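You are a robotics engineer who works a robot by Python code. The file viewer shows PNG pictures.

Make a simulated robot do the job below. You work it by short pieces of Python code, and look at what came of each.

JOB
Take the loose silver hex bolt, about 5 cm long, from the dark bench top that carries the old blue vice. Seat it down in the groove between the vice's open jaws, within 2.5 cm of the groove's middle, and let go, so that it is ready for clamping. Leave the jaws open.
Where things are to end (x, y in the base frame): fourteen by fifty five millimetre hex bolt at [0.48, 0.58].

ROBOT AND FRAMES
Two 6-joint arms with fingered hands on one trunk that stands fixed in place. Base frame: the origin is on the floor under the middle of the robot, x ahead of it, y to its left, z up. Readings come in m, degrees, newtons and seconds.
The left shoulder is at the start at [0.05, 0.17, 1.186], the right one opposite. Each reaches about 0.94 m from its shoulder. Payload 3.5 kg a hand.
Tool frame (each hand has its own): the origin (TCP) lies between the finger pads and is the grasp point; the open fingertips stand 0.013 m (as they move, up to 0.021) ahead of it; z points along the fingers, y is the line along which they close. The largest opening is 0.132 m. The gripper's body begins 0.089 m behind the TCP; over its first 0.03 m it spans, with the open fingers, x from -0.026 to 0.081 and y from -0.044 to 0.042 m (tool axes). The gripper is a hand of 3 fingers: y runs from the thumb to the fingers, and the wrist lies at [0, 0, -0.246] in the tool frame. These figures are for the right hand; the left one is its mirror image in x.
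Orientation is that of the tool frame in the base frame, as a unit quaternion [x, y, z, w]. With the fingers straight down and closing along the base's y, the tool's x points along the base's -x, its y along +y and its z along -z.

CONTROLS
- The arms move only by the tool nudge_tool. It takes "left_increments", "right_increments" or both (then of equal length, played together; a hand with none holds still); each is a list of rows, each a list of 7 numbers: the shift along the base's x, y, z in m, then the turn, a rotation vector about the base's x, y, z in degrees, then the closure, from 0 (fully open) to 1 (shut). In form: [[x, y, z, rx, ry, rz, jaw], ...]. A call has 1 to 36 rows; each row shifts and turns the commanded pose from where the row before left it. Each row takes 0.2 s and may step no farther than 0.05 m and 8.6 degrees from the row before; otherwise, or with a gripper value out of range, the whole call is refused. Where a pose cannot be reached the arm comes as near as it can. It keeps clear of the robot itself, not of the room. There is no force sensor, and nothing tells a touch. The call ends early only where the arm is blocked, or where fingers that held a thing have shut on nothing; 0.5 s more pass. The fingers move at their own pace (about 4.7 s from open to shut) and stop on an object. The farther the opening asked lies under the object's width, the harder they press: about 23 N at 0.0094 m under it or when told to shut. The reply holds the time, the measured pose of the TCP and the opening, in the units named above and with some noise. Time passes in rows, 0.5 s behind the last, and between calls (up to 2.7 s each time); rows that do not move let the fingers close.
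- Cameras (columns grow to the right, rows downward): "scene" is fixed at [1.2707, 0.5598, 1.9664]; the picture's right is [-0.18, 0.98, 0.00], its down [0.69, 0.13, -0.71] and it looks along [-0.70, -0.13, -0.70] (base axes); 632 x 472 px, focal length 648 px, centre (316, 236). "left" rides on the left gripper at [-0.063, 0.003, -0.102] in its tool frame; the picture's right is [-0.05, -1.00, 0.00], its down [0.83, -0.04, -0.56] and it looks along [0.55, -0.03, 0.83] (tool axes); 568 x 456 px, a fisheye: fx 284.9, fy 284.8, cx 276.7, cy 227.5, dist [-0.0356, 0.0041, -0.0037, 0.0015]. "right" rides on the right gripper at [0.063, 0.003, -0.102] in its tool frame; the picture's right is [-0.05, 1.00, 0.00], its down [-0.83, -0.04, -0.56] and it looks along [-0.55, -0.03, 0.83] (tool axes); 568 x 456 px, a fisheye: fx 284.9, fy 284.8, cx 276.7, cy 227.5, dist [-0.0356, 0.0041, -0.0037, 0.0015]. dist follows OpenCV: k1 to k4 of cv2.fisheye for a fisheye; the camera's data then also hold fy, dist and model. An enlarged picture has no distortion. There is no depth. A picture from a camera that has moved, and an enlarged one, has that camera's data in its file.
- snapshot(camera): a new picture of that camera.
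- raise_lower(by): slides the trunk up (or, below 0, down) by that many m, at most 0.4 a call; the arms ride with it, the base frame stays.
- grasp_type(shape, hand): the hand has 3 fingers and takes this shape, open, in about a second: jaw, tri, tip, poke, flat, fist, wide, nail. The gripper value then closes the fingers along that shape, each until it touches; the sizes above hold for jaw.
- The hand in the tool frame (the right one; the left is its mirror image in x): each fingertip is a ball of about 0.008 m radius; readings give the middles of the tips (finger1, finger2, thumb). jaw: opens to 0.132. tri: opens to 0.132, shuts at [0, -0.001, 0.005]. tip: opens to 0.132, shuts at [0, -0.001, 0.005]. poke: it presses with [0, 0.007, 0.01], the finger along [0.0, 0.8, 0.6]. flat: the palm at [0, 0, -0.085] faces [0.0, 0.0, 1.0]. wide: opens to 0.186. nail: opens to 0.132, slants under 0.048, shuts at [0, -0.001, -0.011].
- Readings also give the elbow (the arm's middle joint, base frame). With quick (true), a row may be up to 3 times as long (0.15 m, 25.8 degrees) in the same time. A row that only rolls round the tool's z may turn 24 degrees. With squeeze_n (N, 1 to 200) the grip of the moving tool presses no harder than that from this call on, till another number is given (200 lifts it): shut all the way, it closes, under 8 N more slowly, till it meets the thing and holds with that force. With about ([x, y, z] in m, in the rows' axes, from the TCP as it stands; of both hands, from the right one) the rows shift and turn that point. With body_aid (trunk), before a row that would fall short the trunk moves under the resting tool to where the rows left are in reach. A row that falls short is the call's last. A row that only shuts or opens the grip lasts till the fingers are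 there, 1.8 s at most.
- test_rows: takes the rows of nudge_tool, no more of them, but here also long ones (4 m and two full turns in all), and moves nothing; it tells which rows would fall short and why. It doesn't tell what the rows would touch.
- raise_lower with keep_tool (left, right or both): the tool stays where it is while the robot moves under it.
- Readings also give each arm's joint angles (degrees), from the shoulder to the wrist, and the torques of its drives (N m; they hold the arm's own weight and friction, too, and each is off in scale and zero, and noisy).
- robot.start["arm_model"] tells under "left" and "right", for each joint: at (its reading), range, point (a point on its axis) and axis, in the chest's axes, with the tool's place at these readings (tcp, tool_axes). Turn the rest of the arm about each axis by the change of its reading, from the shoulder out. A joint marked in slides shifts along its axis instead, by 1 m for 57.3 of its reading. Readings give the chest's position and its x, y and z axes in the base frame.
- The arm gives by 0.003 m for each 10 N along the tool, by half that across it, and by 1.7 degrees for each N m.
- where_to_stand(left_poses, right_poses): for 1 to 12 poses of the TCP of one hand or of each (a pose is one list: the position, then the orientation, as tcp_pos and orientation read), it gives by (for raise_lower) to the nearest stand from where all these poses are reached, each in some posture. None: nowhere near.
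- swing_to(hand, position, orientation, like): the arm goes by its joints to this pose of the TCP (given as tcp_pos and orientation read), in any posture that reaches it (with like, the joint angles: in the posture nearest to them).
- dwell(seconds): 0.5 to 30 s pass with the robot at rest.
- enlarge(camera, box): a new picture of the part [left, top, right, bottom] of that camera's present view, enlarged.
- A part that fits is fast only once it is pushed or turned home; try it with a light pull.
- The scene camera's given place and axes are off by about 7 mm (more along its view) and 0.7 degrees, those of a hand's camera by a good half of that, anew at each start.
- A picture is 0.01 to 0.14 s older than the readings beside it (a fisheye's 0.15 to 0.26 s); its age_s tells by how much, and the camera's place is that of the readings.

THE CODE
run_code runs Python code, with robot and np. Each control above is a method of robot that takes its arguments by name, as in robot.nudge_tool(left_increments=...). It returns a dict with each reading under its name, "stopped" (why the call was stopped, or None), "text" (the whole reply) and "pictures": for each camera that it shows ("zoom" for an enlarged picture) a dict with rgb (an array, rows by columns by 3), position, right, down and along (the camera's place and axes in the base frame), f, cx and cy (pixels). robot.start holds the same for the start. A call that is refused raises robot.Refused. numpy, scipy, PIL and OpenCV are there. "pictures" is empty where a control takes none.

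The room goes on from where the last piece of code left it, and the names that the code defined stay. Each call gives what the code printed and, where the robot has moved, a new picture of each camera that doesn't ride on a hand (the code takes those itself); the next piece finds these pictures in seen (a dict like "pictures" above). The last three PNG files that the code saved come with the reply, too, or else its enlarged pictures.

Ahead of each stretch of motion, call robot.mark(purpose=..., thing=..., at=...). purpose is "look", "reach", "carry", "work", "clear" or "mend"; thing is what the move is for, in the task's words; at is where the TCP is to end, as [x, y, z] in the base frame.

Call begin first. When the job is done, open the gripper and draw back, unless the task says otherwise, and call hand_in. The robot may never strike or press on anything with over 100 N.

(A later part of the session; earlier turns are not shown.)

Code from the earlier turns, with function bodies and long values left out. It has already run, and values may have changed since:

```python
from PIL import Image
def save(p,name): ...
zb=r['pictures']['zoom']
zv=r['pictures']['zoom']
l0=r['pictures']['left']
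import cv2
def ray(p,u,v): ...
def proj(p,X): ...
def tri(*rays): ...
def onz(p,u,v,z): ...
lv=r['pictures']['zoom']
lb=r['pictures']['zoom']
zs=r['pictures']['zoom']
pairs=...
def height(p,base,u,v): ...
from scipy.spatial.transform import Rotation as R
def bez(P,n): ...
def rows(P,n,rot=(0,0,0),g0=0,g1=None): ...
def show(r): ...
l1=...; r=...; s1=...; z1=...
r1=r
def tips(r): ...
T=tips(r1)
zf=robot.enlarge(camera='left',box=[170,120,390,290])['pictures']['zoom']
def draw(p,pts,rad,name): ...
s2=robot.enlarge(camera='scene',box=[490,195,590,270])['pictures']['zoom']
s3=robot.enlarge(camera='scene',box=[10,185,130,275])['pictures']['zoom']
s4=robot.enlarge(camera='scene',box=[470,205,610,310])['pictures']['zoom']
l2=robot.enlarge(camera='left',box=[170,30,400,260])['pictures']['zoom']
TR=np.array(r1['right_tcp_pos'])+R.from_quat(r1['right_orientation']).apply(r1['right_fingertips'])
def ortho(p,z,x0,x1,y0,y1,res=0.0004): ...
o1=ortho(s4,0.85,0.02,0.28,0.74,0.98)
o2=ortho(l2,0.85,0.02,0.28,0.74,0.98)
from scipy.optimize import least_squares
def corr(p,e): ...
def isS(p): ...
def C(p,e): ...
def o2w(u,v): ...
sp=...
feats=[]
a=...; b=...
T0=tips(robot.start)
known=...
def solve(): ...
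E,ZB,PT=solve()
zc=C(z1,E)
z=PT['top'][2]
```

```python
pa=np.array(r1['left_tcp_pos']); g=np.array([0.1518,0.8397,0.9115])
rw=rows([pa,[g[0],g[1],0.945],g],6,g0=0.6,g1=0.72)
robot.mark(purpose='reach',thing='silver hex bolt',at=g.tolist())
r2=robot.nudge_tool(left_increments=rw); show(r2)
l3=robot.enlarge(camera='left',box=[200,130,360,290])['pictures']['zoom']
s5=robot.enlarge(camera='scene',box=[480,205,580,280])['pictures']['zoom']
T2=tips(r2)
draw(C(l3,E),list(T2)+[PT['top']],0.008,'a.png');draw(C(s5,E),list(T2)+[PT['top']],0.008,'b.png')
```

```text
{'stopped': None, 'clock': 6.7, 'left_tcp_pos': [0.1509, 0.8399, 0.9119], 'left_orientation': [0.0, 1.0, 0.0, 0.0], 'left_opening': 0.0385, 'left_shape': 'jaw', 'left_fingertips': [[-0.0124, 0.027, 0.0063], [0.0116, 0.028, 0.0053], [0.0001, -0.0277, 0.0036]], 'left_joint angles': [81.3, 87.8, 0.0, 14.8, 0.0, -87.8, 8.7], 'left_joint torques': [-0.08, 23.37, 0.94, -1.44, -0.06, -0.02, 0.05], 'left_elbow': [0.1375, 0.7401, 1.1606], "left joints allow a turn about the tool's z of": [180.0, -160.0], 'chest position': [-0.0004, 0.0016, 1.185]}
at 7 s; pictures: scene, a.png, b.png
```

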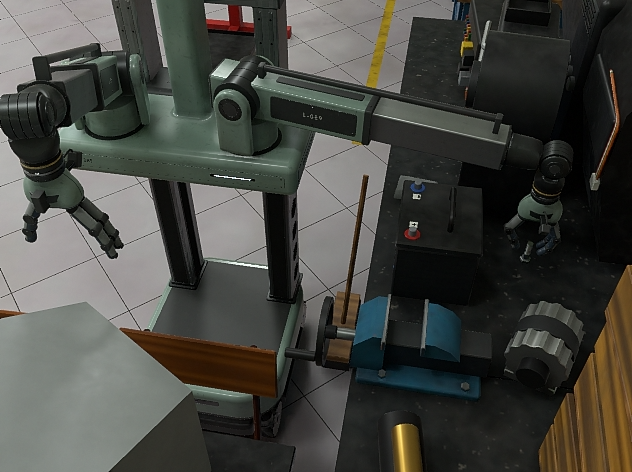

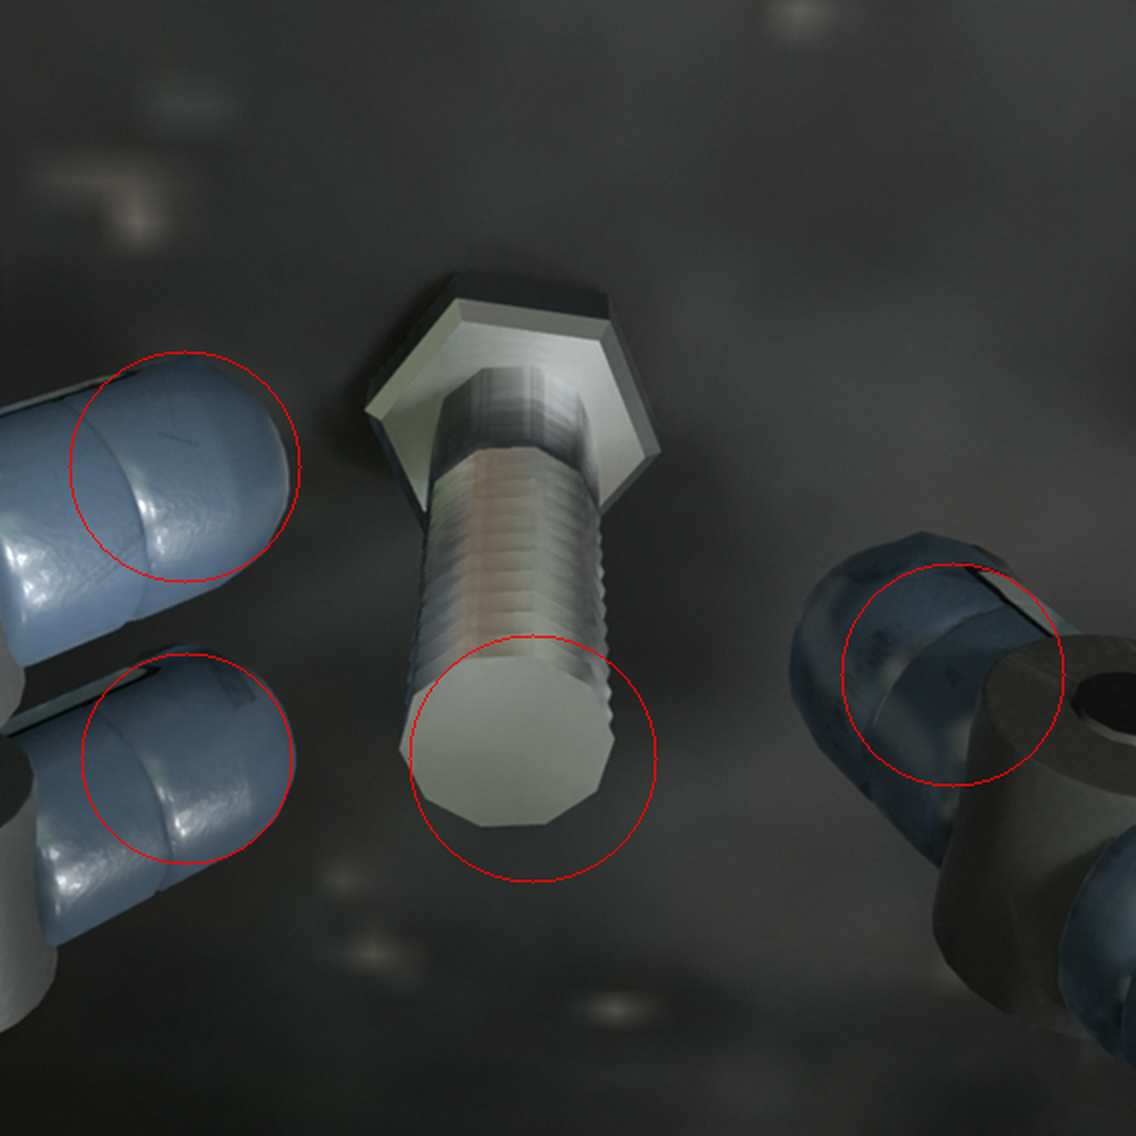

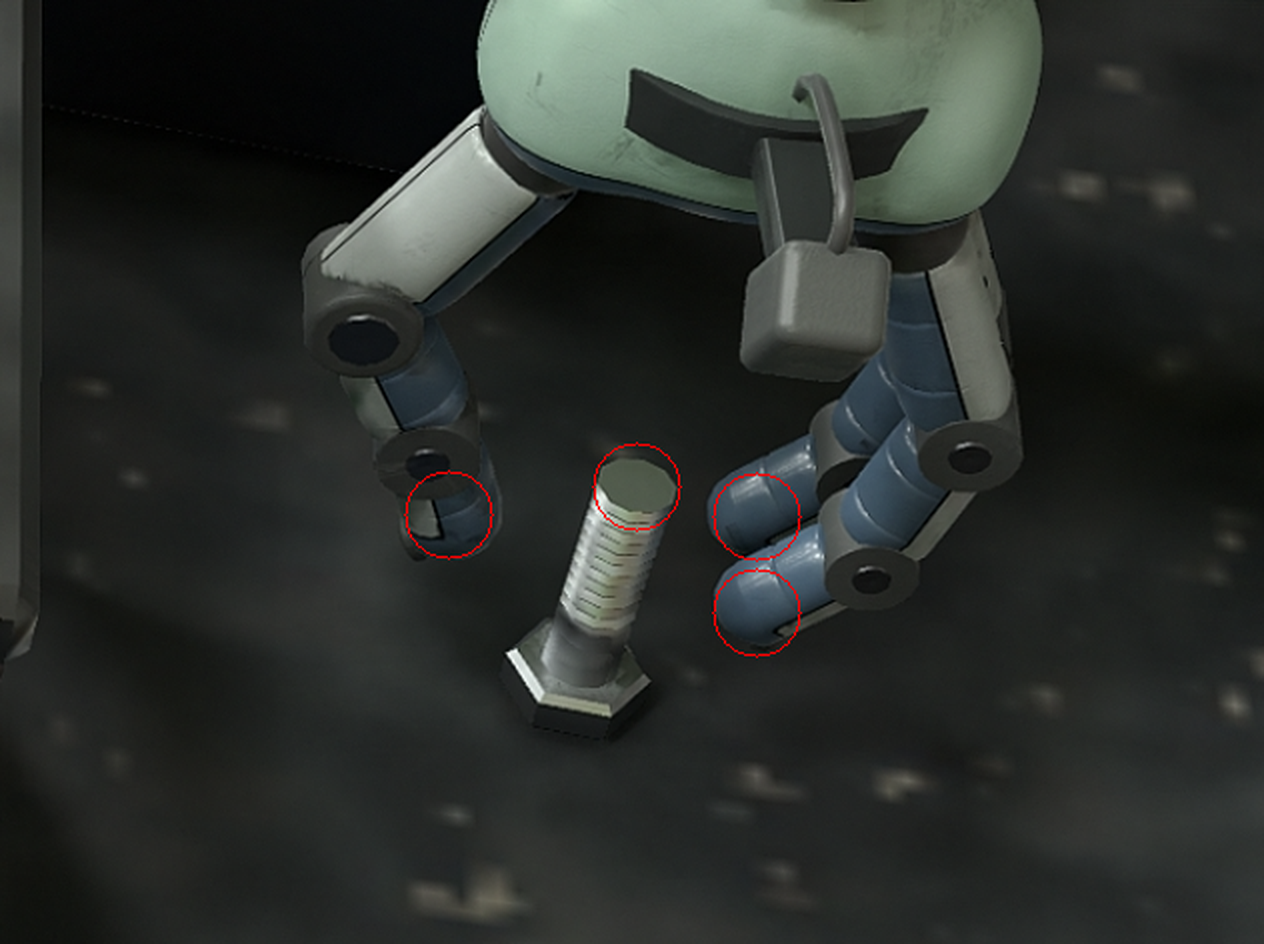

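```python
robot.mark(purpose='reach',thing='silver hex bolt',at=g.tolist())
r3=robot.nudge_tool(left_increments=[[0.0007,0.0007,0,0,0,0,0.8],[0,0,0,0,0,0,1.0]],squeeze_n=7); show(r3)
l4=robot.enlarge(camera='left',box=[200,130,360,290])['pictures']['zoom'];save(l4,'a.png')
s6=robot.enlarge(camera='scene',box=[480,205,580,280])['pictures']['zoom'];save(s6,'b.png')
```

```text
{'stopped': None, 'clock': 9.0, 'left_tcp_pos': [0.1524, 0.8398, 0.9131], 'left_orientation': [0.0, 1.0, 0.0, 0.0], 'left_opening': 0.0022, 'left_shape': 'jaw', 'left_fingertips': [[-0.0128, 0.0088, 0.005], [0.012, 0.0095, 0.0063], [-0.0001, -0.0104, 0.0046]], 'left_joint angles': [81.3, 87.8, 0.0, 14.8, 0.0, -87.8, 8.7], 'left_joint torques': [-0.07, 23.47, 0.84, -1.29, -0.12, -0.02, 0.04], 'left_elbow': [0.1364, 0.7403, 1.1632], "left joints allow a turn about the tool's z of": [180.0, -160.0], 'chest position': [-0.0004, 0.0016, 1.185]}
at 9 s; pictures: scene, a.png, b.png
```

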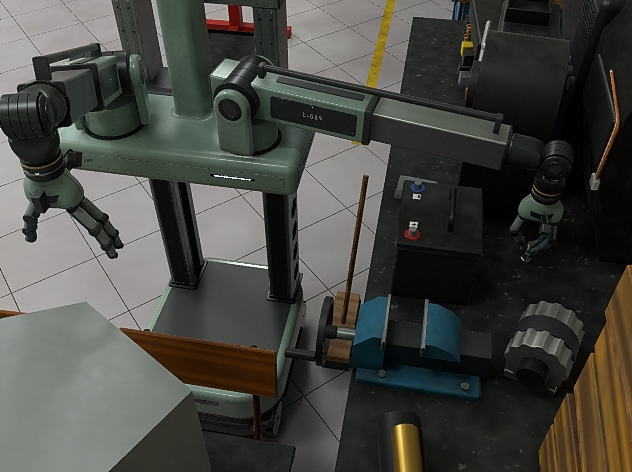

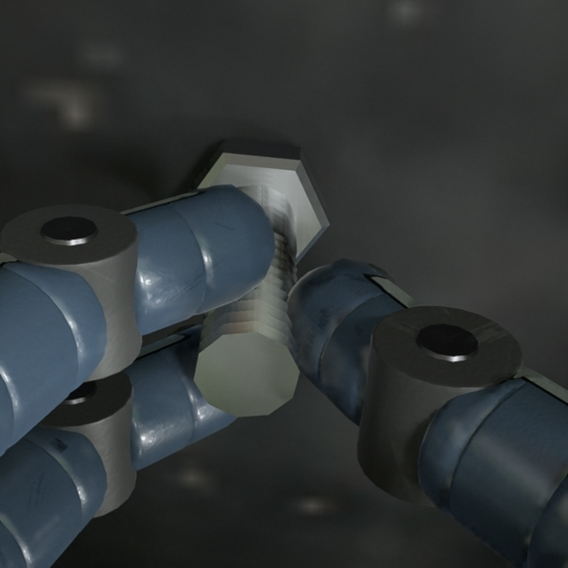

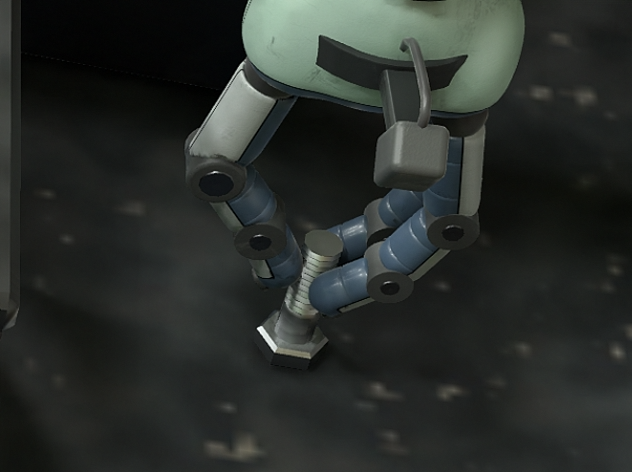

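```python
robot.mark(purpose='carry',thing='silver hex bolt',at=[0.476,0.582,0.997])
r4=robot.nudge_tool(left_increments=[[0,0,dz,0,0,0,1.0] for dz in (0.003,0.007,0.01,0.012)]); show(r4)
l5=robot.enlarge(camera='left',box=[200,130,360,290])['pictures']['zoom'];save(l5,'a.png')
s7=robot.enlarge(camera='scene',box=[480,205,580,280])['pictures']['zoom'];save(s7,'b.png')
```

```text
{'stopped': None, 'clock': 10.3, 'left_tcp_pos': [0.1525, 0.8413, 0.9434], 'left_orientation': [0.0, 1.0, 0.0, 0.0], 'left_opening': 0.0031, 'left_shape': 'jaw', 'left_fingertips': [[-0.0121, 0.0079, 0.0041], [0.0119, 0.0106, 0.0044], [-0.0003, -0.0086, 0.003]], 'left_joint angles': [81.3, 90.5, 0.0, 14.8, 0.0, -90.5, 8.7], 'left_joint torques': [-0.08, 24.95, 0.94, -0.16, -0.04, -0.1, 0.02], 'left_elbow': [0.1385, 0.7392, 1.1911], "left joints allow a turn about the tool's z of": [180.0, -160.0], 'chest position': [-0.0001, 0.002, 1.1851]}
at 10 s; pictures: scene, a.png, b.png
```

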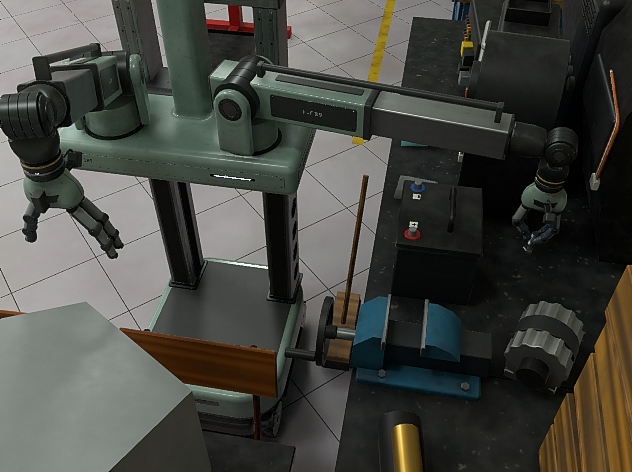

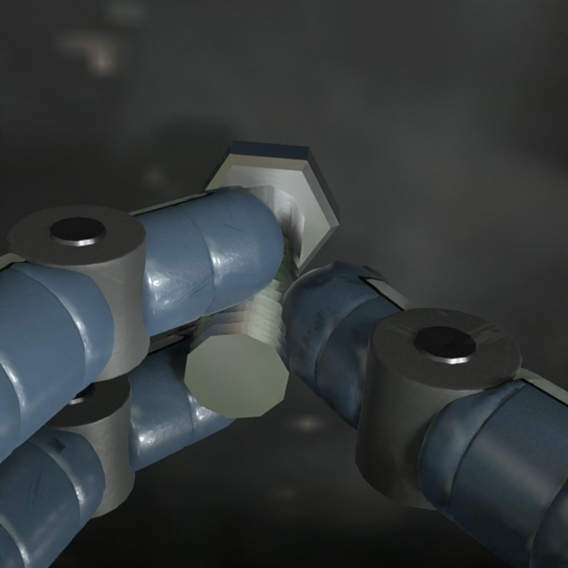

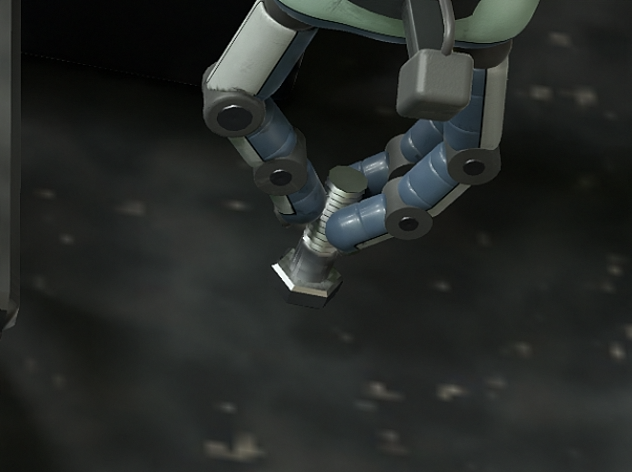

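```python
pa=np.array(r4['left_tcp_pos']); h=np.array([0.477,0.582,1.02])
P=[pa,[0.17,0.83,1.14],[0.42,0.78,1.13],[0.477,0.582,1.15],h]
rw=rows(P,24,rot=(0,0,-84),g0=1.0)
print(bez(P,24)[0])
t=robot.test_rows(left_increments=rw); print(t['text'])
if t['text'].startswith('every'):
    robot.mark(purpose='carry',thing='silver hex bolt',at=[0.477,0.582,0.997])
    r5=robot.nudge_tool(left_increments=rw); show(r5)
    l6=robot.enlarge(camera='left',box=[200,130,360,290])['pictures']['zoom'];save(l6,'a.png')
    l7=robot.snapshot(camera='left')['pictures']['left'];Image.fromarray(l7['rgb']).resize((1136,912),Image.LANCZOS).save('c.png')
    s8=robot.enlarge(camera='scene',box=[350,275,470,365])['pictures']['zoom'];save(s8,'b.png')
```

```text
[[0.1525 0.8413 0.9434]
 [0.1528 0.8411 0.9462]
 [0.1538 0.8406 0.9544]
 [0.1561 0.8396 0.9674]
 [0.1607 0.8379 0.9843]
 [0.1686 0.8352 1.0041]
 [0.1808 0.831  1.0254]
 [0.1978 0.8248 1.0466]
 [0.2194 0.8162 1.0661]
 [0.2446 0.805  1.083 ]
 [0.2722 0.7912 1.0967]
 [0.301  0.7748 1.1072]
 [0.3299 0.7559 1.1145]
 [0.3579 0.735  1.1189]
 [0.3843 0.7123 1.1203]
 [0.4082 0.6885 1.1187]
 [0.4291 0.6643 1.1138]
 [0.4464 0.6408 1.1055]
 [0.4597 0.6195 1.0934]
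 [0.4687 0.6024 1.0778]
 [0.4738 0.5908 1.0604]
 [0.4761 0.5849 1.0441]
 [0.4768 0.5826 1.0311]
 [0.477  0.582  1.0229]
 [0.477  0.582  1.02  ]]
every row is in reach
left fingertips at the last pose, as now bent (base frame): [[0.487, 0.57, 1.016], [0.487, 0.594, 1.016], [0.468, 0.58, 1.018]]
{'stopped': 'stopped in row 9 (left hand): the held thing left the tool; the commanded pose is now the measured one', 'clock': 12.5, 'left_tcp_pos': [0.2315, 0.8079, 1.0759], 'left_orientation': [0.207, 0.978, 0.0, 0.0], 'left_opening': 0.0, 'left_shape': 'jaw', 'left_fingertips': [[-0.012, 0.0048, 0.0043], [0.0122, 0.0054, 0.0054], [0.0005, -0.0051, 0.0029]], 'left_joint angles': [74.0, 101.7, 0.0, 14.7, -0.1, -101.7, -8.1], 'left_joint torques': [-0.3, 23.5, 0.92, 3.25, 0.07, -0.09, -0.01], 'left_elbow': [0.2042, 0.712, 1.3027], "left joints allow a turn about the tool's z of": [160.0, -180.0], 'chest position': [0.0001, 0.0017, 1.1851]}
at 12 s; pictures: scene, a.png, c.png, b.png
```

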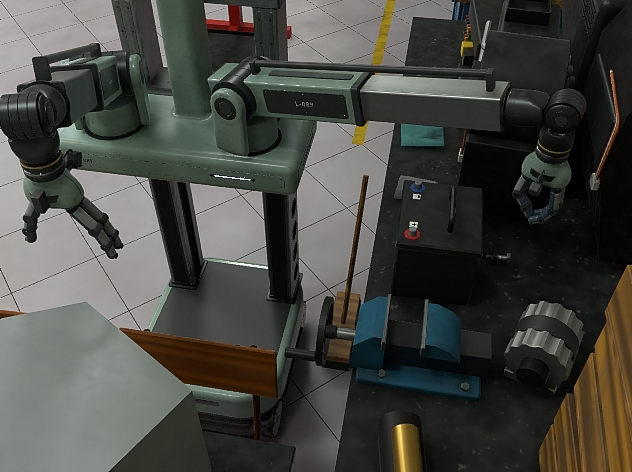

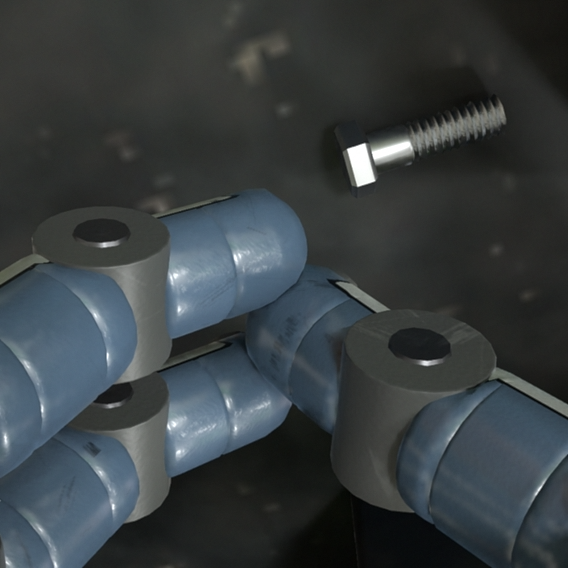

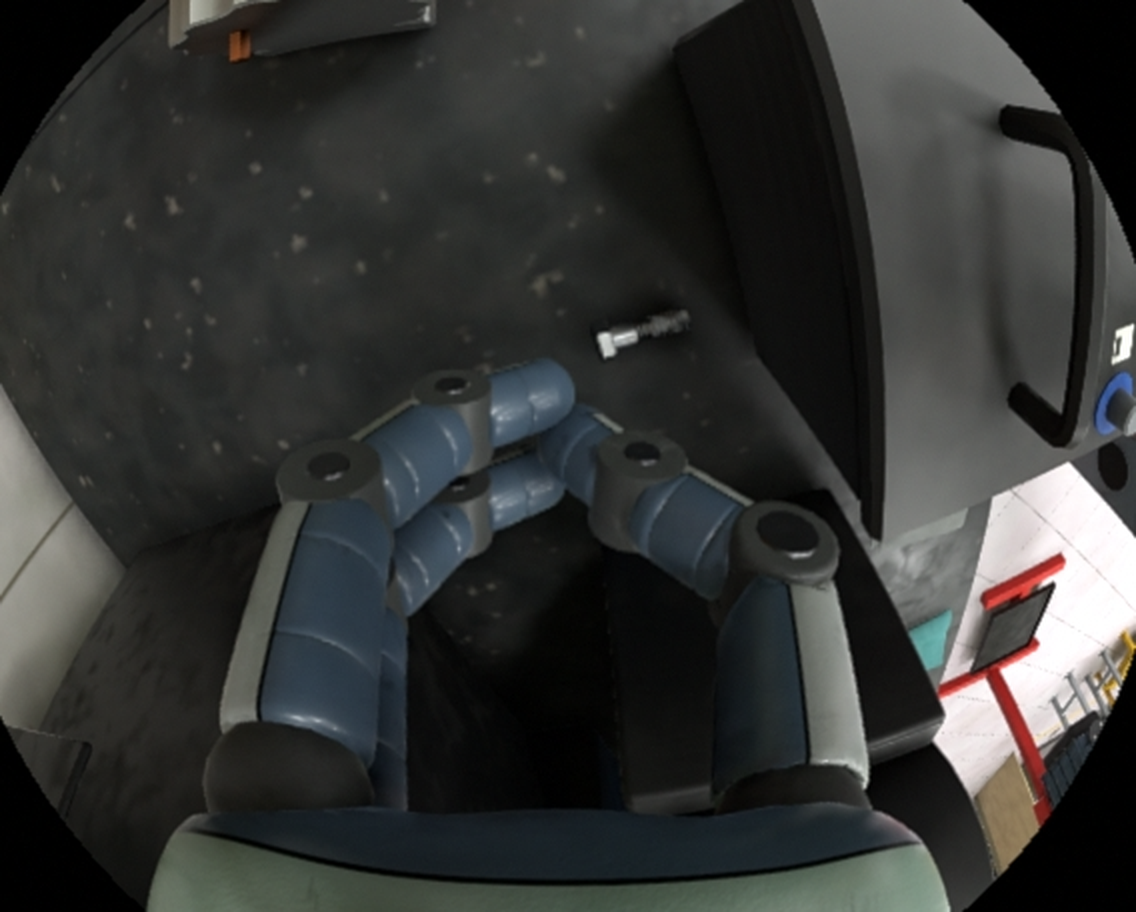

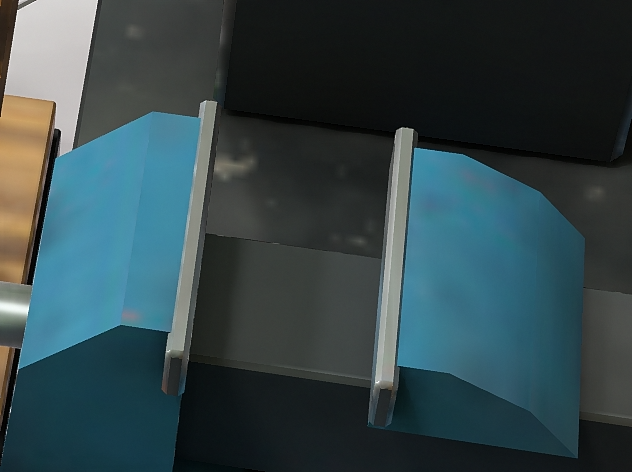

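```python
rr=robot.enlarge(camera='left',box=[280,125,370,215]);l8=rr['pictures']['zoom'];save(l8,'a.png');print(rr['text'])
s9=robot.enlarge(camera='scene',box=[450,220,550,295])['pictures']['zoom'];save(s9,'b.png')
l9=robot.snapshot(camera='left')['pictures']['left'];Image.fromarray((255*(l9['rgb']/255.)**0.7).astype('uint8')).resize((1136,912),Image.LANCZOS).save('c.png')
```

```text
5.68 times; it has an f, cx and cy of its own
at 12 s; pictures: a.png, b.png, c.png
```

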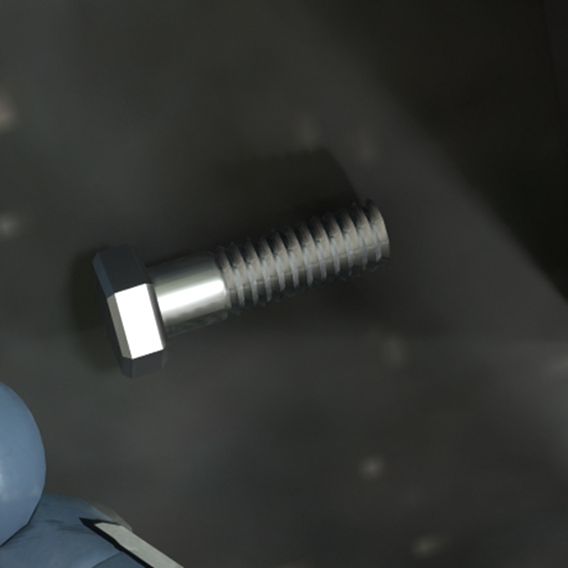

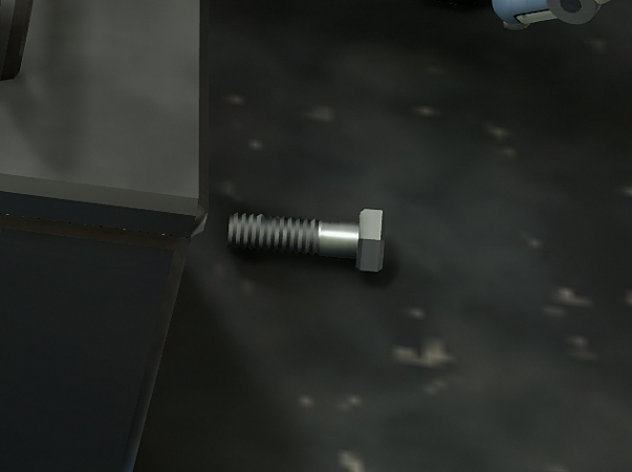

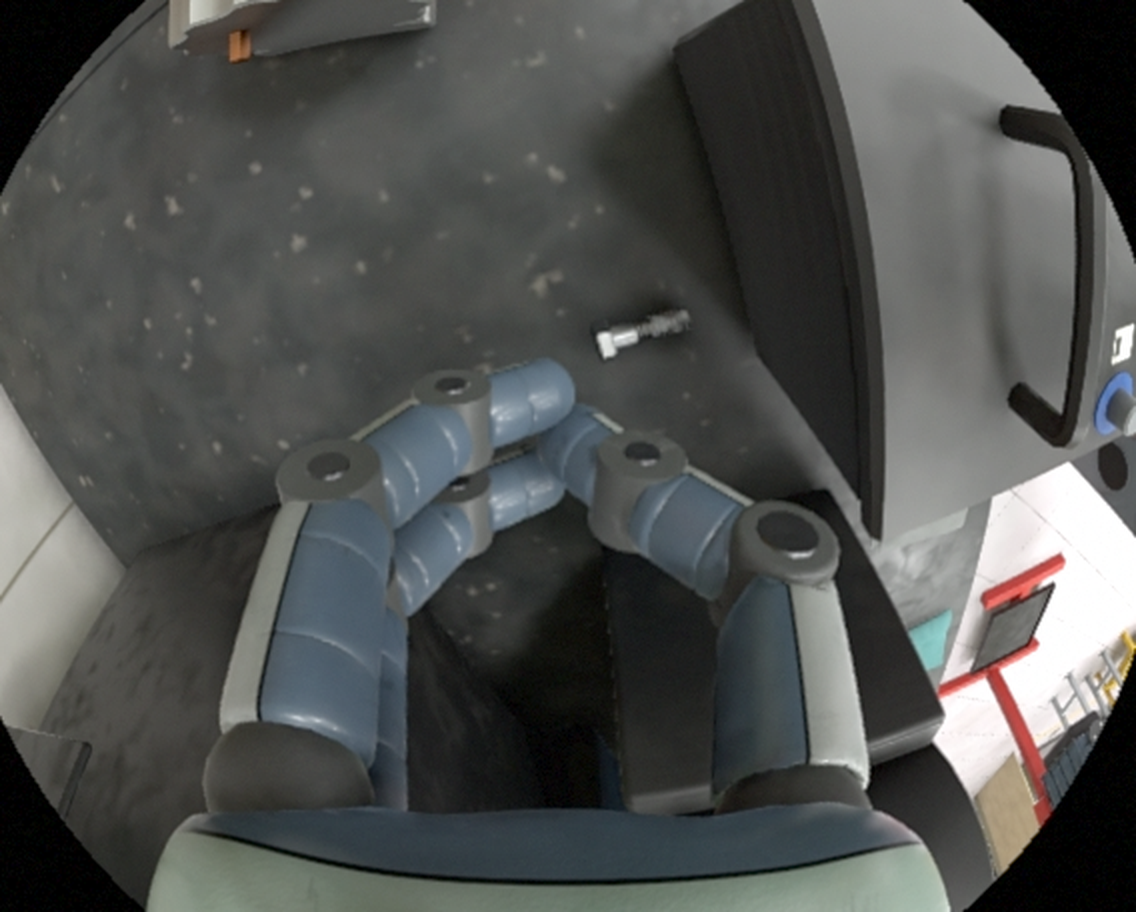

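```python
a,b=C(l8,E),C(s9,E)
print('tip',tri(ray(a,381,231),ray(b,232,231)),onz(a,381,231,0.874),onz(b,232,231,0.874))
print('head',tri(ray(a,129,311),ray(b,370,240)),onz(a,129,311,0.8785),onz(b,370,240,0.8785))
c=C(l9,E)
print('bat bottom',onz(c,337,24,ZB),onz(c,378,177,ZB),onz(C(zs,E),265,416,ZB))
print('bat top far',tri(ray(c,441,269),ray(C(zs,E),296,154)))
print('handle',tri(ray(c,505,61),ray(C(zs,E),223,249)))
```

```text
tip (array([0.1734, 0.7522, 0.8841]), [0.0002, 0.0002]) [0.1693 0.7513 0.874 ] [0.1631 0.7538 0.874 ]
head (array([0.1791, 0.8007, 0.8938]), [0.0013, 0.0013]) [0.173  0.8028 0.8785] [0.1631 0.8028 0.8785]
bat bottom [0.3226 0.7082 0.8672] [0.1284 0.7138 0.8672] [0.3124 0.7164 0.8672]
bat top far (array([0.131 , 0.7141, 1.046 ]), [0.0018, 0.0018])
handle (array([0.2767, 0.6497, 1.0463]), [0.0002, 0.0002])
at 12 s; pictures: none, as the robot has not moved
```

```python
r6=robot.dwell(seconds=1.0); show(r6)
l8=robot.enlarge(camera='left',box=[280,125,370,215])['pictures']['zoom'];save(l8,'a.png')
s9=robot.enlarge(camera='scene',box=[450,220,550,295])['pictures']['zoom'];save(s9,'b.png')
l10=robot.enlarge(camera='left',box=[170,50,400,280])['pictures']['zoom']
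s10=robot.enlarge(camera='scene',box=[460,205,600,310])['pictures']['zoom']
o1=ortho(C(s10,E),ZB,0.04,0.30,0.70,0.94);o2=ortho(C(l10,E),ZB,0.04,0.30,0.70,0.94)
Image.fromarray(np.clip(np.hstack([o1,o2])*2.0,0,255).astype('uint8')).save('c.png')
```

```text
{'stopped': None, 'clock': 13.5, 'left_tcp_pos': [0.2316, 0.808, 1.0759], 'left_orientation': [0.207, 0.978, 0.0, 0.0], 'left_opening': 0.0, 'left_shape': 'jaw', 'left_fingertips': [[-0.0116, 0.0039, 0.0049], [0.0122, 0.0054, 0.0054], [0.0005, -0.0051, 0.0029]], 'left_joint angles': [74.1, 101.7, 0.0, 14.8, 0.0, -101.7, -8.1], 'left_joint torques': [-0.15, 22.9, 1.03, 2.89, -0.05, -0.03, 0.03], 'left_elbow': [0.2042, 0.712, 1.3027], 'chest position': [-0.0, 0.0018, 1.1851]}
at 13 s; pictures: scene, a.png, b.png, c.png
```

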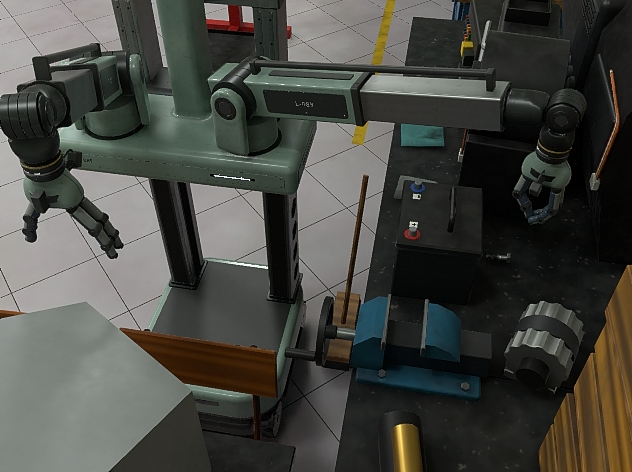

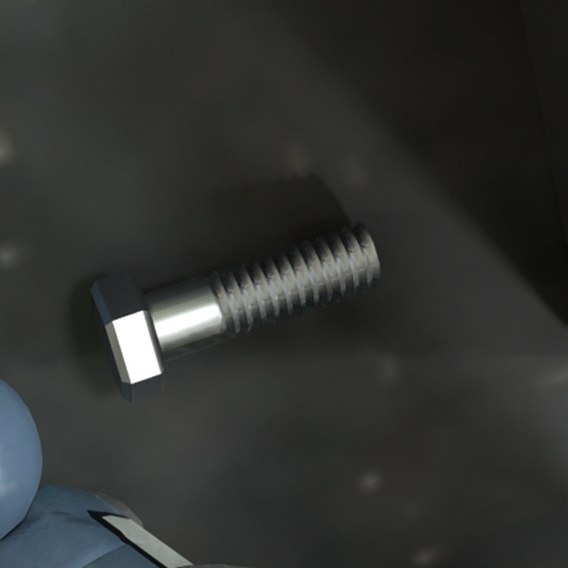

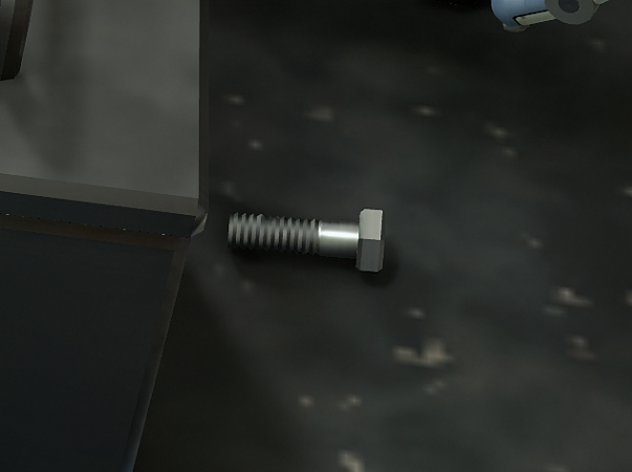

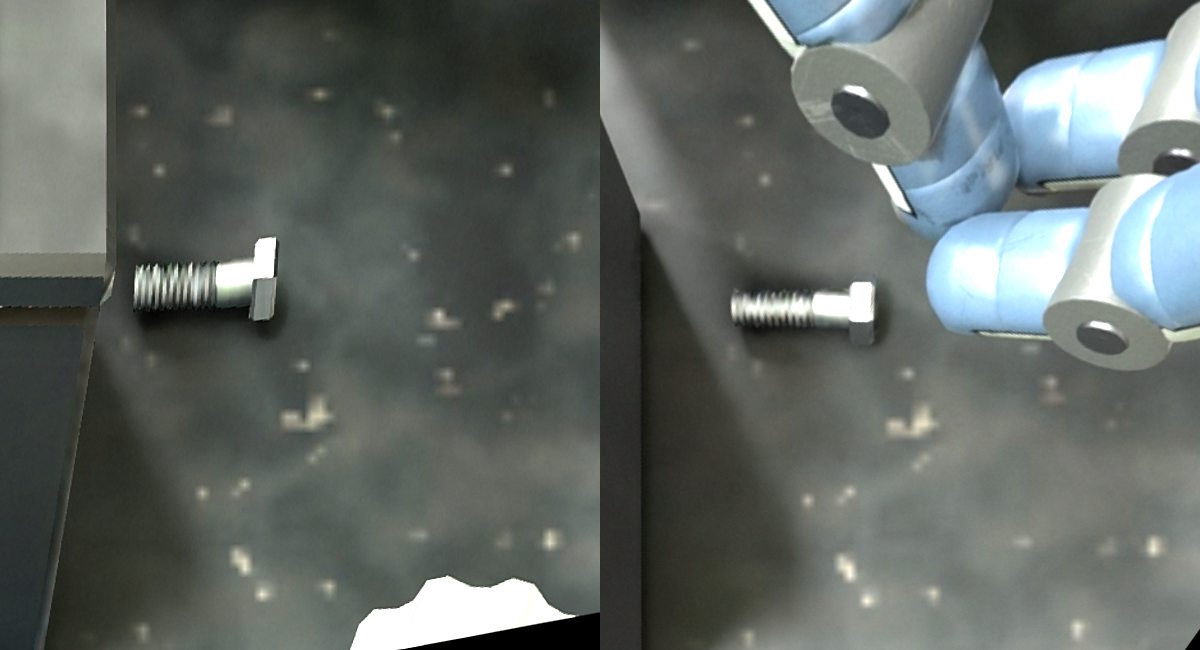

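```python
a,b=C(l8,E),C(s9,E)
print('tip',tri(ray(a,372,253),ray(b,232,231)),onz(a,372,253,0.874),onz(b,232,231,0.874))
print('head',tri(ray(a,127,337),ray(b,370,240)),onz(a,127,337,0.8785),onz(b,370,240,0.8785))
zsC=C(zs,E)
bb=onz(zsC,265,416,ZB); zbt=height(zsC,bb,294,302)[0][2]; print('bat top',zbt,onz(zsC,296,154,zbt),'handle',height(zsC,onz(zsC,223,250,zbt),227,222))
robot.mark(purpose='mend',thing='silver hex bolt',at=[0.1645,0.783,0.875])
r7=robot.grasp_type(shape='nail',hand='left'); show(r7); print(r7['text'])
s11=robot.enlarge(camera='scene',box=[480,130,620,235])['pictures']['zoom'];save(s11,'b.png')
save(robot.snapshot(camera='left')['pictures']['left'],'a.png')
```

```text
tip (array([0.1671, 0.7536, 0.8776]), [0.0006, 0.0006]) [0.1659 0.7538 0.874 ] [0.1631 0.7538 0.874 ]
head (array([0.171 , 0.8027, 0.8858]), [0.0016, 0.0016]) [0.1683 0.8047 0.8785] [0.1631 0.8028 0.8785]
bat top 1.0262055048798018 [0.1036 0.7176 1.0262] handle (array([0.2561, 0.651 , 1.0612]), [0.0007, 0.0007])
{'stopped': None, 'clock': 14.4, 'left_tcp_pos': [0.2316, 0.808, 1.076], 'left_orientation': [0.207, 0.978, 0.0, 0.0], 'left_opening': 0.1243, 'left_shape': 'nail', 'left_fingertips': [[-0.0122, 0.0674, 0.009], [0.0122, 0.0714, 0.0071], [0.0004, -0.0697, 0.0063]], 'left_joint angles': [74.1, 101.7, 0.0, 14.8, 0.0, -101.7, -8.1], 'left_joint torques': [-0.02, 23.04, 0.9, 2.73, -0.07, 0.01, 0.03], 'left_elbow': [0.2042, 0.712, 1.3027], 'chest position': [-0.0, 0.0018, 1.1851]}
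clock: 14.4
left_tcp_pos: [0.2316, 0.808, 1.076]
left_orientation: [0.207, 0.978, 0.0, 0.0]
left_opening: 0.1243
left_shape: nail
left_fingertips: [[-0.0122, 0.0674, 0.009], [0.0122, 0.0714, 0.0071], [0.0004, -0.0697, 0.0063]]
left_joint angles: [74.1, 101.7, 0.0, 14.8, 0.0, -101.7, -8.1]
left_joint torques: [-0.02, 23.04, 0.9, 2.73, -0.07, 0.01, 0.03]
left_elbow: [0.2042, 0.712, 1.3027]
right_tcp_pos: [0.5888, 0.0188, 1.2055]
right_orientation: [0.0, 1.0, -0.001, 0.001]
right_opening: 0.1319
right_shape: jaw
right_fingertips: [[0.0125, 0.0738, 0.0044], [-0.0119, 0.0737, 0.0043], [0.0005, -0.0751, 0.004]]
right_joint angles: [-19.2, 115.0, 0.0, 12.0, 0.0, -115.1, -70.8]
right_joint torques: [0.46, 14.24, -0.17, 10.42, 0.16, 0.12, 0.03]
right_elbow: [0.502, -0.0143, 1.412]
trunk travel left (down, up): [-0.671, 0.039]
chest position: [-0.0, 0.0018, 1.1851]
chest axes: [[1.0, 0.0, 0.0002], [0.0, 1.0, -0.001], [-0.0002, 0.001, 1.0]]
at 14 s; pictures: scene, b.png, a.png
```

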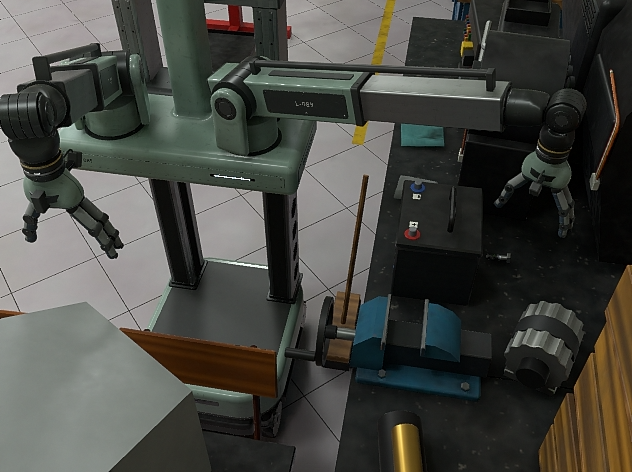

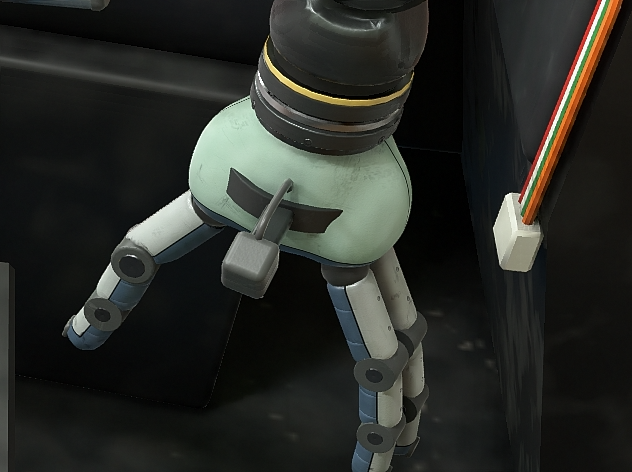

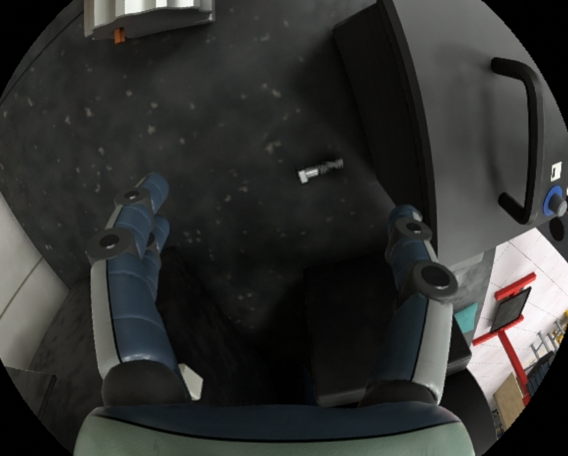

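```python
pa=np.array(r7['left_tcp_pos']); h=np.array([0.165,0.782,0.912])
Rd=R.from_quat([0,1,0,0])
def yaw(r): return np.degrees((R.from_quat(r['left_orientation'])*Rd.inv()).as_rotvec())
y0=yaw(r7)[2]; print(y0)
n=20
Cc,u=bez([pa,[0.20,0.825,1.065],[0.165,0.80,1.01],h],n)
w=np.array([.35,.75]+[1]*11+[.8,.55,.3,.1]+[0]*3); w=w/w.sum()*(89-y0); print(w.max())
gs=np.minimum(0.79,0.06+0.73*np.arange(1,n+1)/17)
rw=[[*map(float,Cc[i+1]-Cc[i]),0,0,float(w[i]),float(gs[i])] for i in range(n)]
ys=np.radians(y0+np.cumsum(w)); print(np.c_[Cc[1:],np.degrees(ys),Cc[1:,1]-0.085*abs(np.cos(ys))-0.028*abs(np.sin(ys))])
t=robot.test_rows(left_increments=rw+[[0,0,-0.04,0,0,0,0.79]]); print(t['text'])
if t['text'].startswith('every'):
    robot.mark(purpose='mend',thing='silver hex bolt',at=[0.165,0.781,0.875])
    r8=robot.nudge_tool(left_increments=rw); show(r8)
    l11=robot.enlarge(camera='left',box=[180,110,380,310])['pictures']['zoom']
    s12=robot.enlarge(camera='scene',box=[450,205,550,280])['pictures']['zoom']
    T3=tips(r8);print(T3)
    draw(C(l11,E),T3,0.008,'a.png');draw(C(s12,E),T3,0.008,'b.png')
```

```text
-23.90129453369229
8.15171801687309
[[  0.2304   0.8086   1.0756 -21.0482   0.7192]
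 [  0.2271   0.8101   1.0741 -14.9344   0.7208]
 [  0.2219   0.8119   1.0713  -6.7827   0.7242]
 [  0.2153   0.8133   1.0665   1.369    0.7276]
 [  0.2081   0.8136   1.0597   9.5207   0.7252]
 [  0.2008   0.8129   1.051   17.6725   0.7234]
 [  0.1939   0.8112   1.0408  25.8242   0.7225]
 [  0.1877   0.8087   1.0292  33.9759   0.7226]
 [  0.1822   0.8058   1.0167  42.1276   0.7239]
 [  0.1776   0.8025   1.0037  50.2793   0.7267]
 [  0.1739   0.7992   0.9904  58.4311   0.7309]
 [  0.1709   0.796    0.9771  66.5828   0.7365]
 [  0.1687   0.7929   0.9643  74.7345   0.7435]
 [  0.1671   0.7902   0.9522  81.2559   0.7496]
 [  0.1661   0.7878   0.9411  85.7393   0.7535]
 [  0.1655   0.7858   0.9314  88.1848   0.7551]
 [  0.1652   0.7842   0.9234  89.       0.7547]
 [  0.165    0.783    0.9172  89.       0.7535]
 [  0.165    0.7823   0.9134  89.       0.7528]
 [  0.165    0.782    0.912   89.       0.7525]]
every row is in reach
left fingertips at the last pose, as now bent (base frame): [[0.094, 0.796, 0.865], [0.092, 0.772, 0.865], [0.239, 0.781, 0.866]]
{'stopped': None, 'clock': 19.1, 'left_tcp_pos': [0.1649, 0.7831, 0.91], 'left_orientation': [-0.699, 0.715, -0.003, -0.002], 'left_opening': 0.03, 'left_shape': 'nail', 'left_fingertips': [[-0.0113, 0.0223, -0.0109], [0.0122, 0.0226, -0.011], [0.0001, -0.0223, -0.0126]], 'left_joint angles': [79.4, 87.5, 0.0, 11.7, 0.1, -87.8, 99.3], 'left_joint torques': [-0.1, 21.62, 0.95, -1.51, -0.12, -0.03, 0.02], 'left_elbow': [0.1468, 0.6859, 1.1628], "left joints allow a turn about the tool's z of": [270.0, -70.0], 'chest position': [-0.0001, 0.0018, 1.1851]}
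[[0.1428 0.795  0.9208]
 [0.142  0.7715 0.9211]
 [0.1872 0.7826 0.9226]]
at 19 s; pictures: scene, a.png, b.png
```

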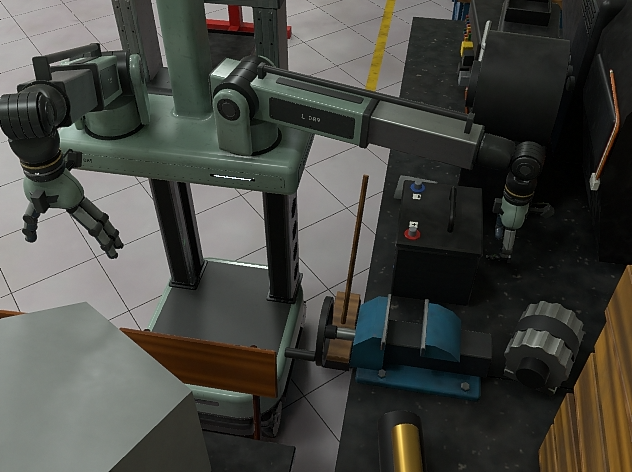

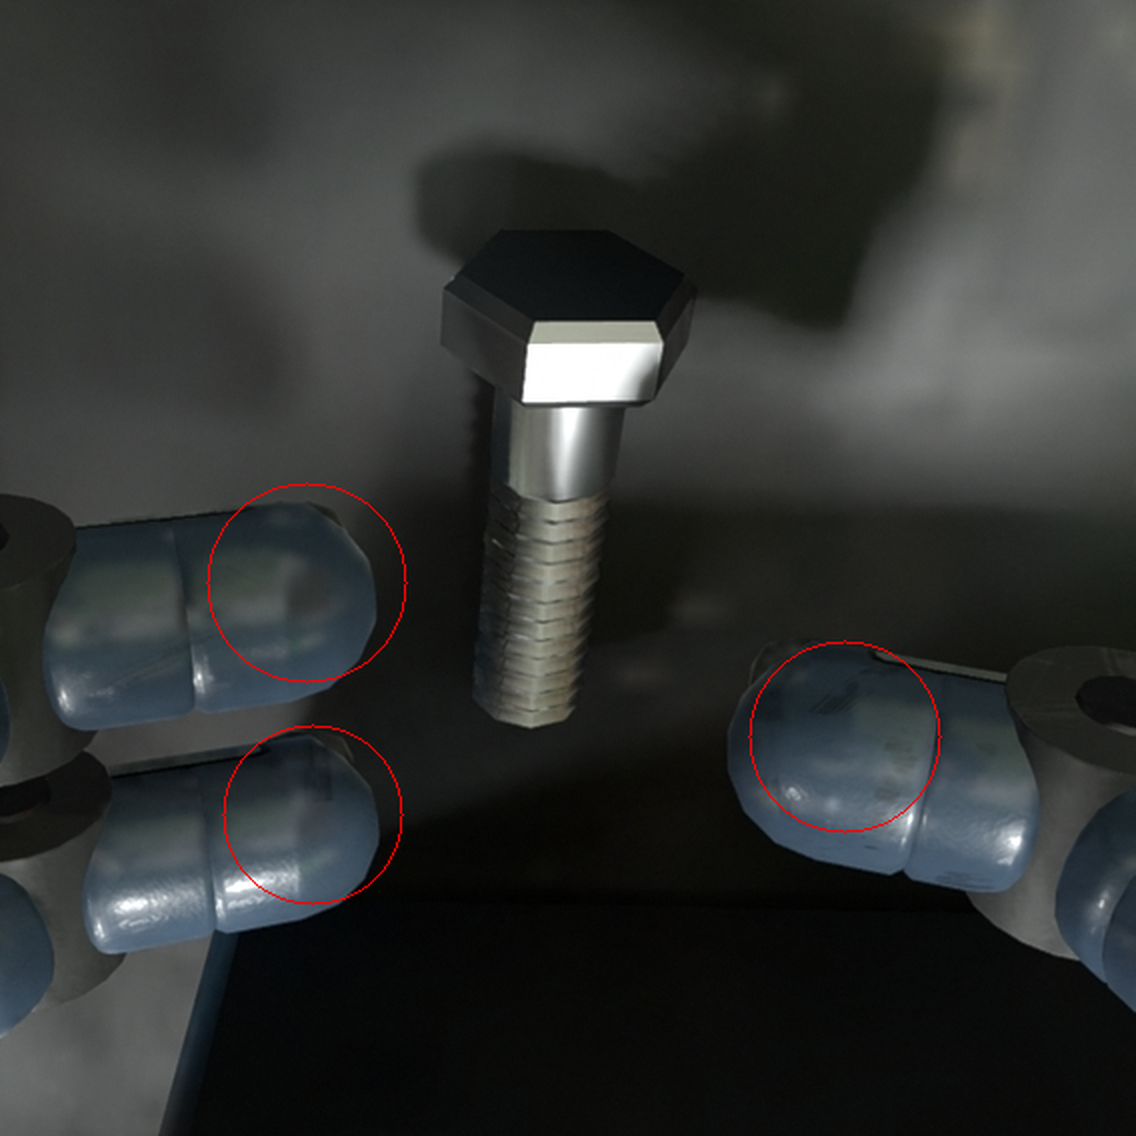

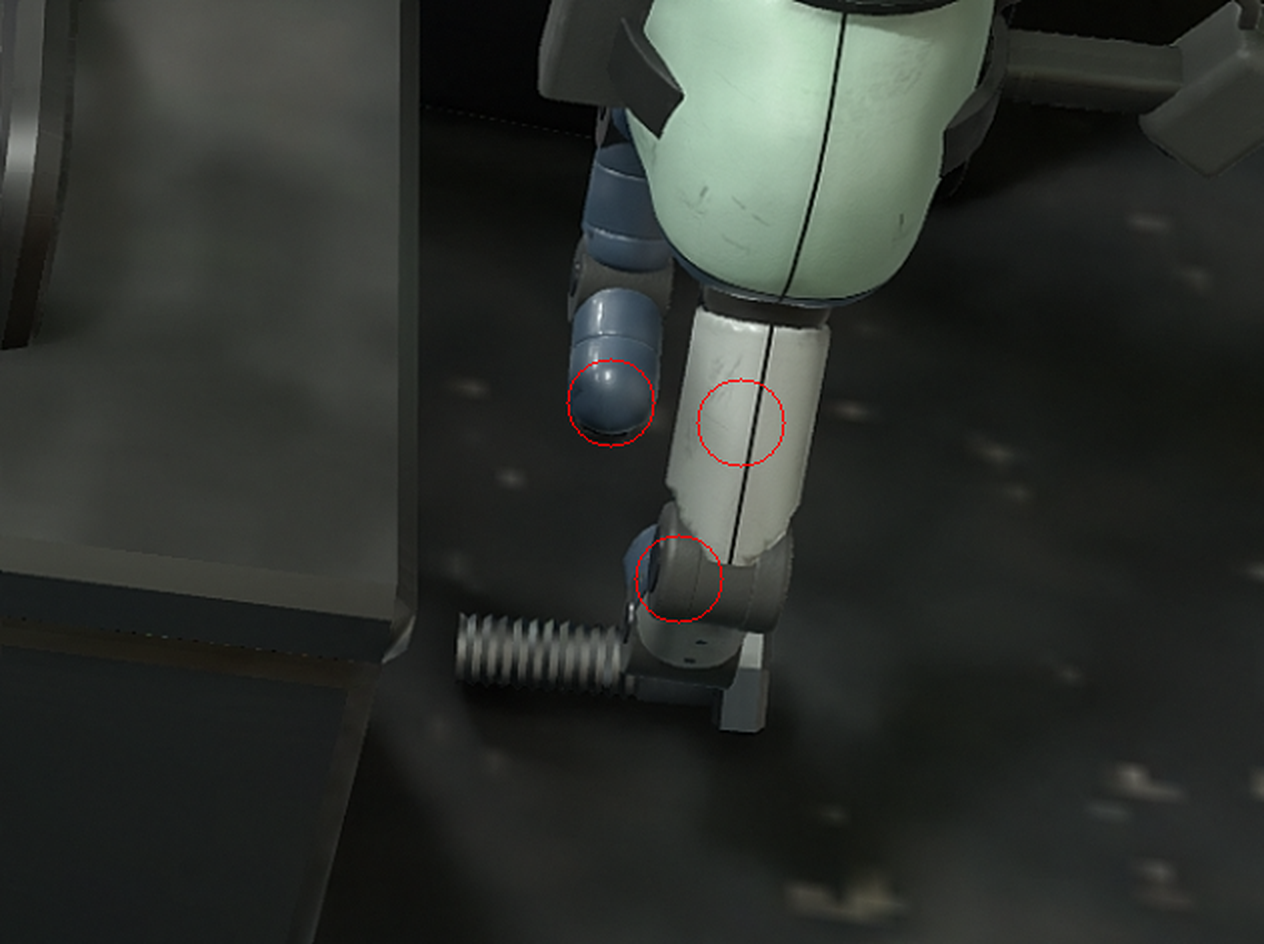

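```python
a,b=C(l11,E),C(s9,E)
print('flat',tri(ray(a,296,186),ray(b,371,224)),tri(ray(a,296,186),ray(b,371,224),ray(C(l8,E),137,346)))
print('tip',tri(ray(a,263,345),ray(b,231,231)),onz(a,263,345,0.874))
print('face',onz(a,285,138,0.8785),'thread start',onz(a,(490+610)/4,235,0.877))
s13=robot.enlarge(camera='scene',box=[400,120,580,275])['pictures']['zoom']
im=(255*(s13['rgb']/255.)**0.7).astype('uint8');Image.fromarray(im).resize((im.shape[1]*2,im.shape[0]*2),Image.LANCZOS).save('b.png')
save(robot.snapshot(camera='left')['pictures']['left'],'a.png')
```

```text
flat (array([0.1662, 0.8008, 0.8898]), [0.0001, 0.0001]) (array([0.1677, 0.8014, 0.8895]), [0.0017, 0.0014, 0.003])
tip (array([0.1613, 0.7531, 0.8731]), [0.0009, 0.0009]) [0.1608 0.7528 0.874 ]
face [0.164  0.8062 0.8785] thread start [0.1627 0.7841 0.877 ]
at 19 s; pictures: b.png, a.png
```

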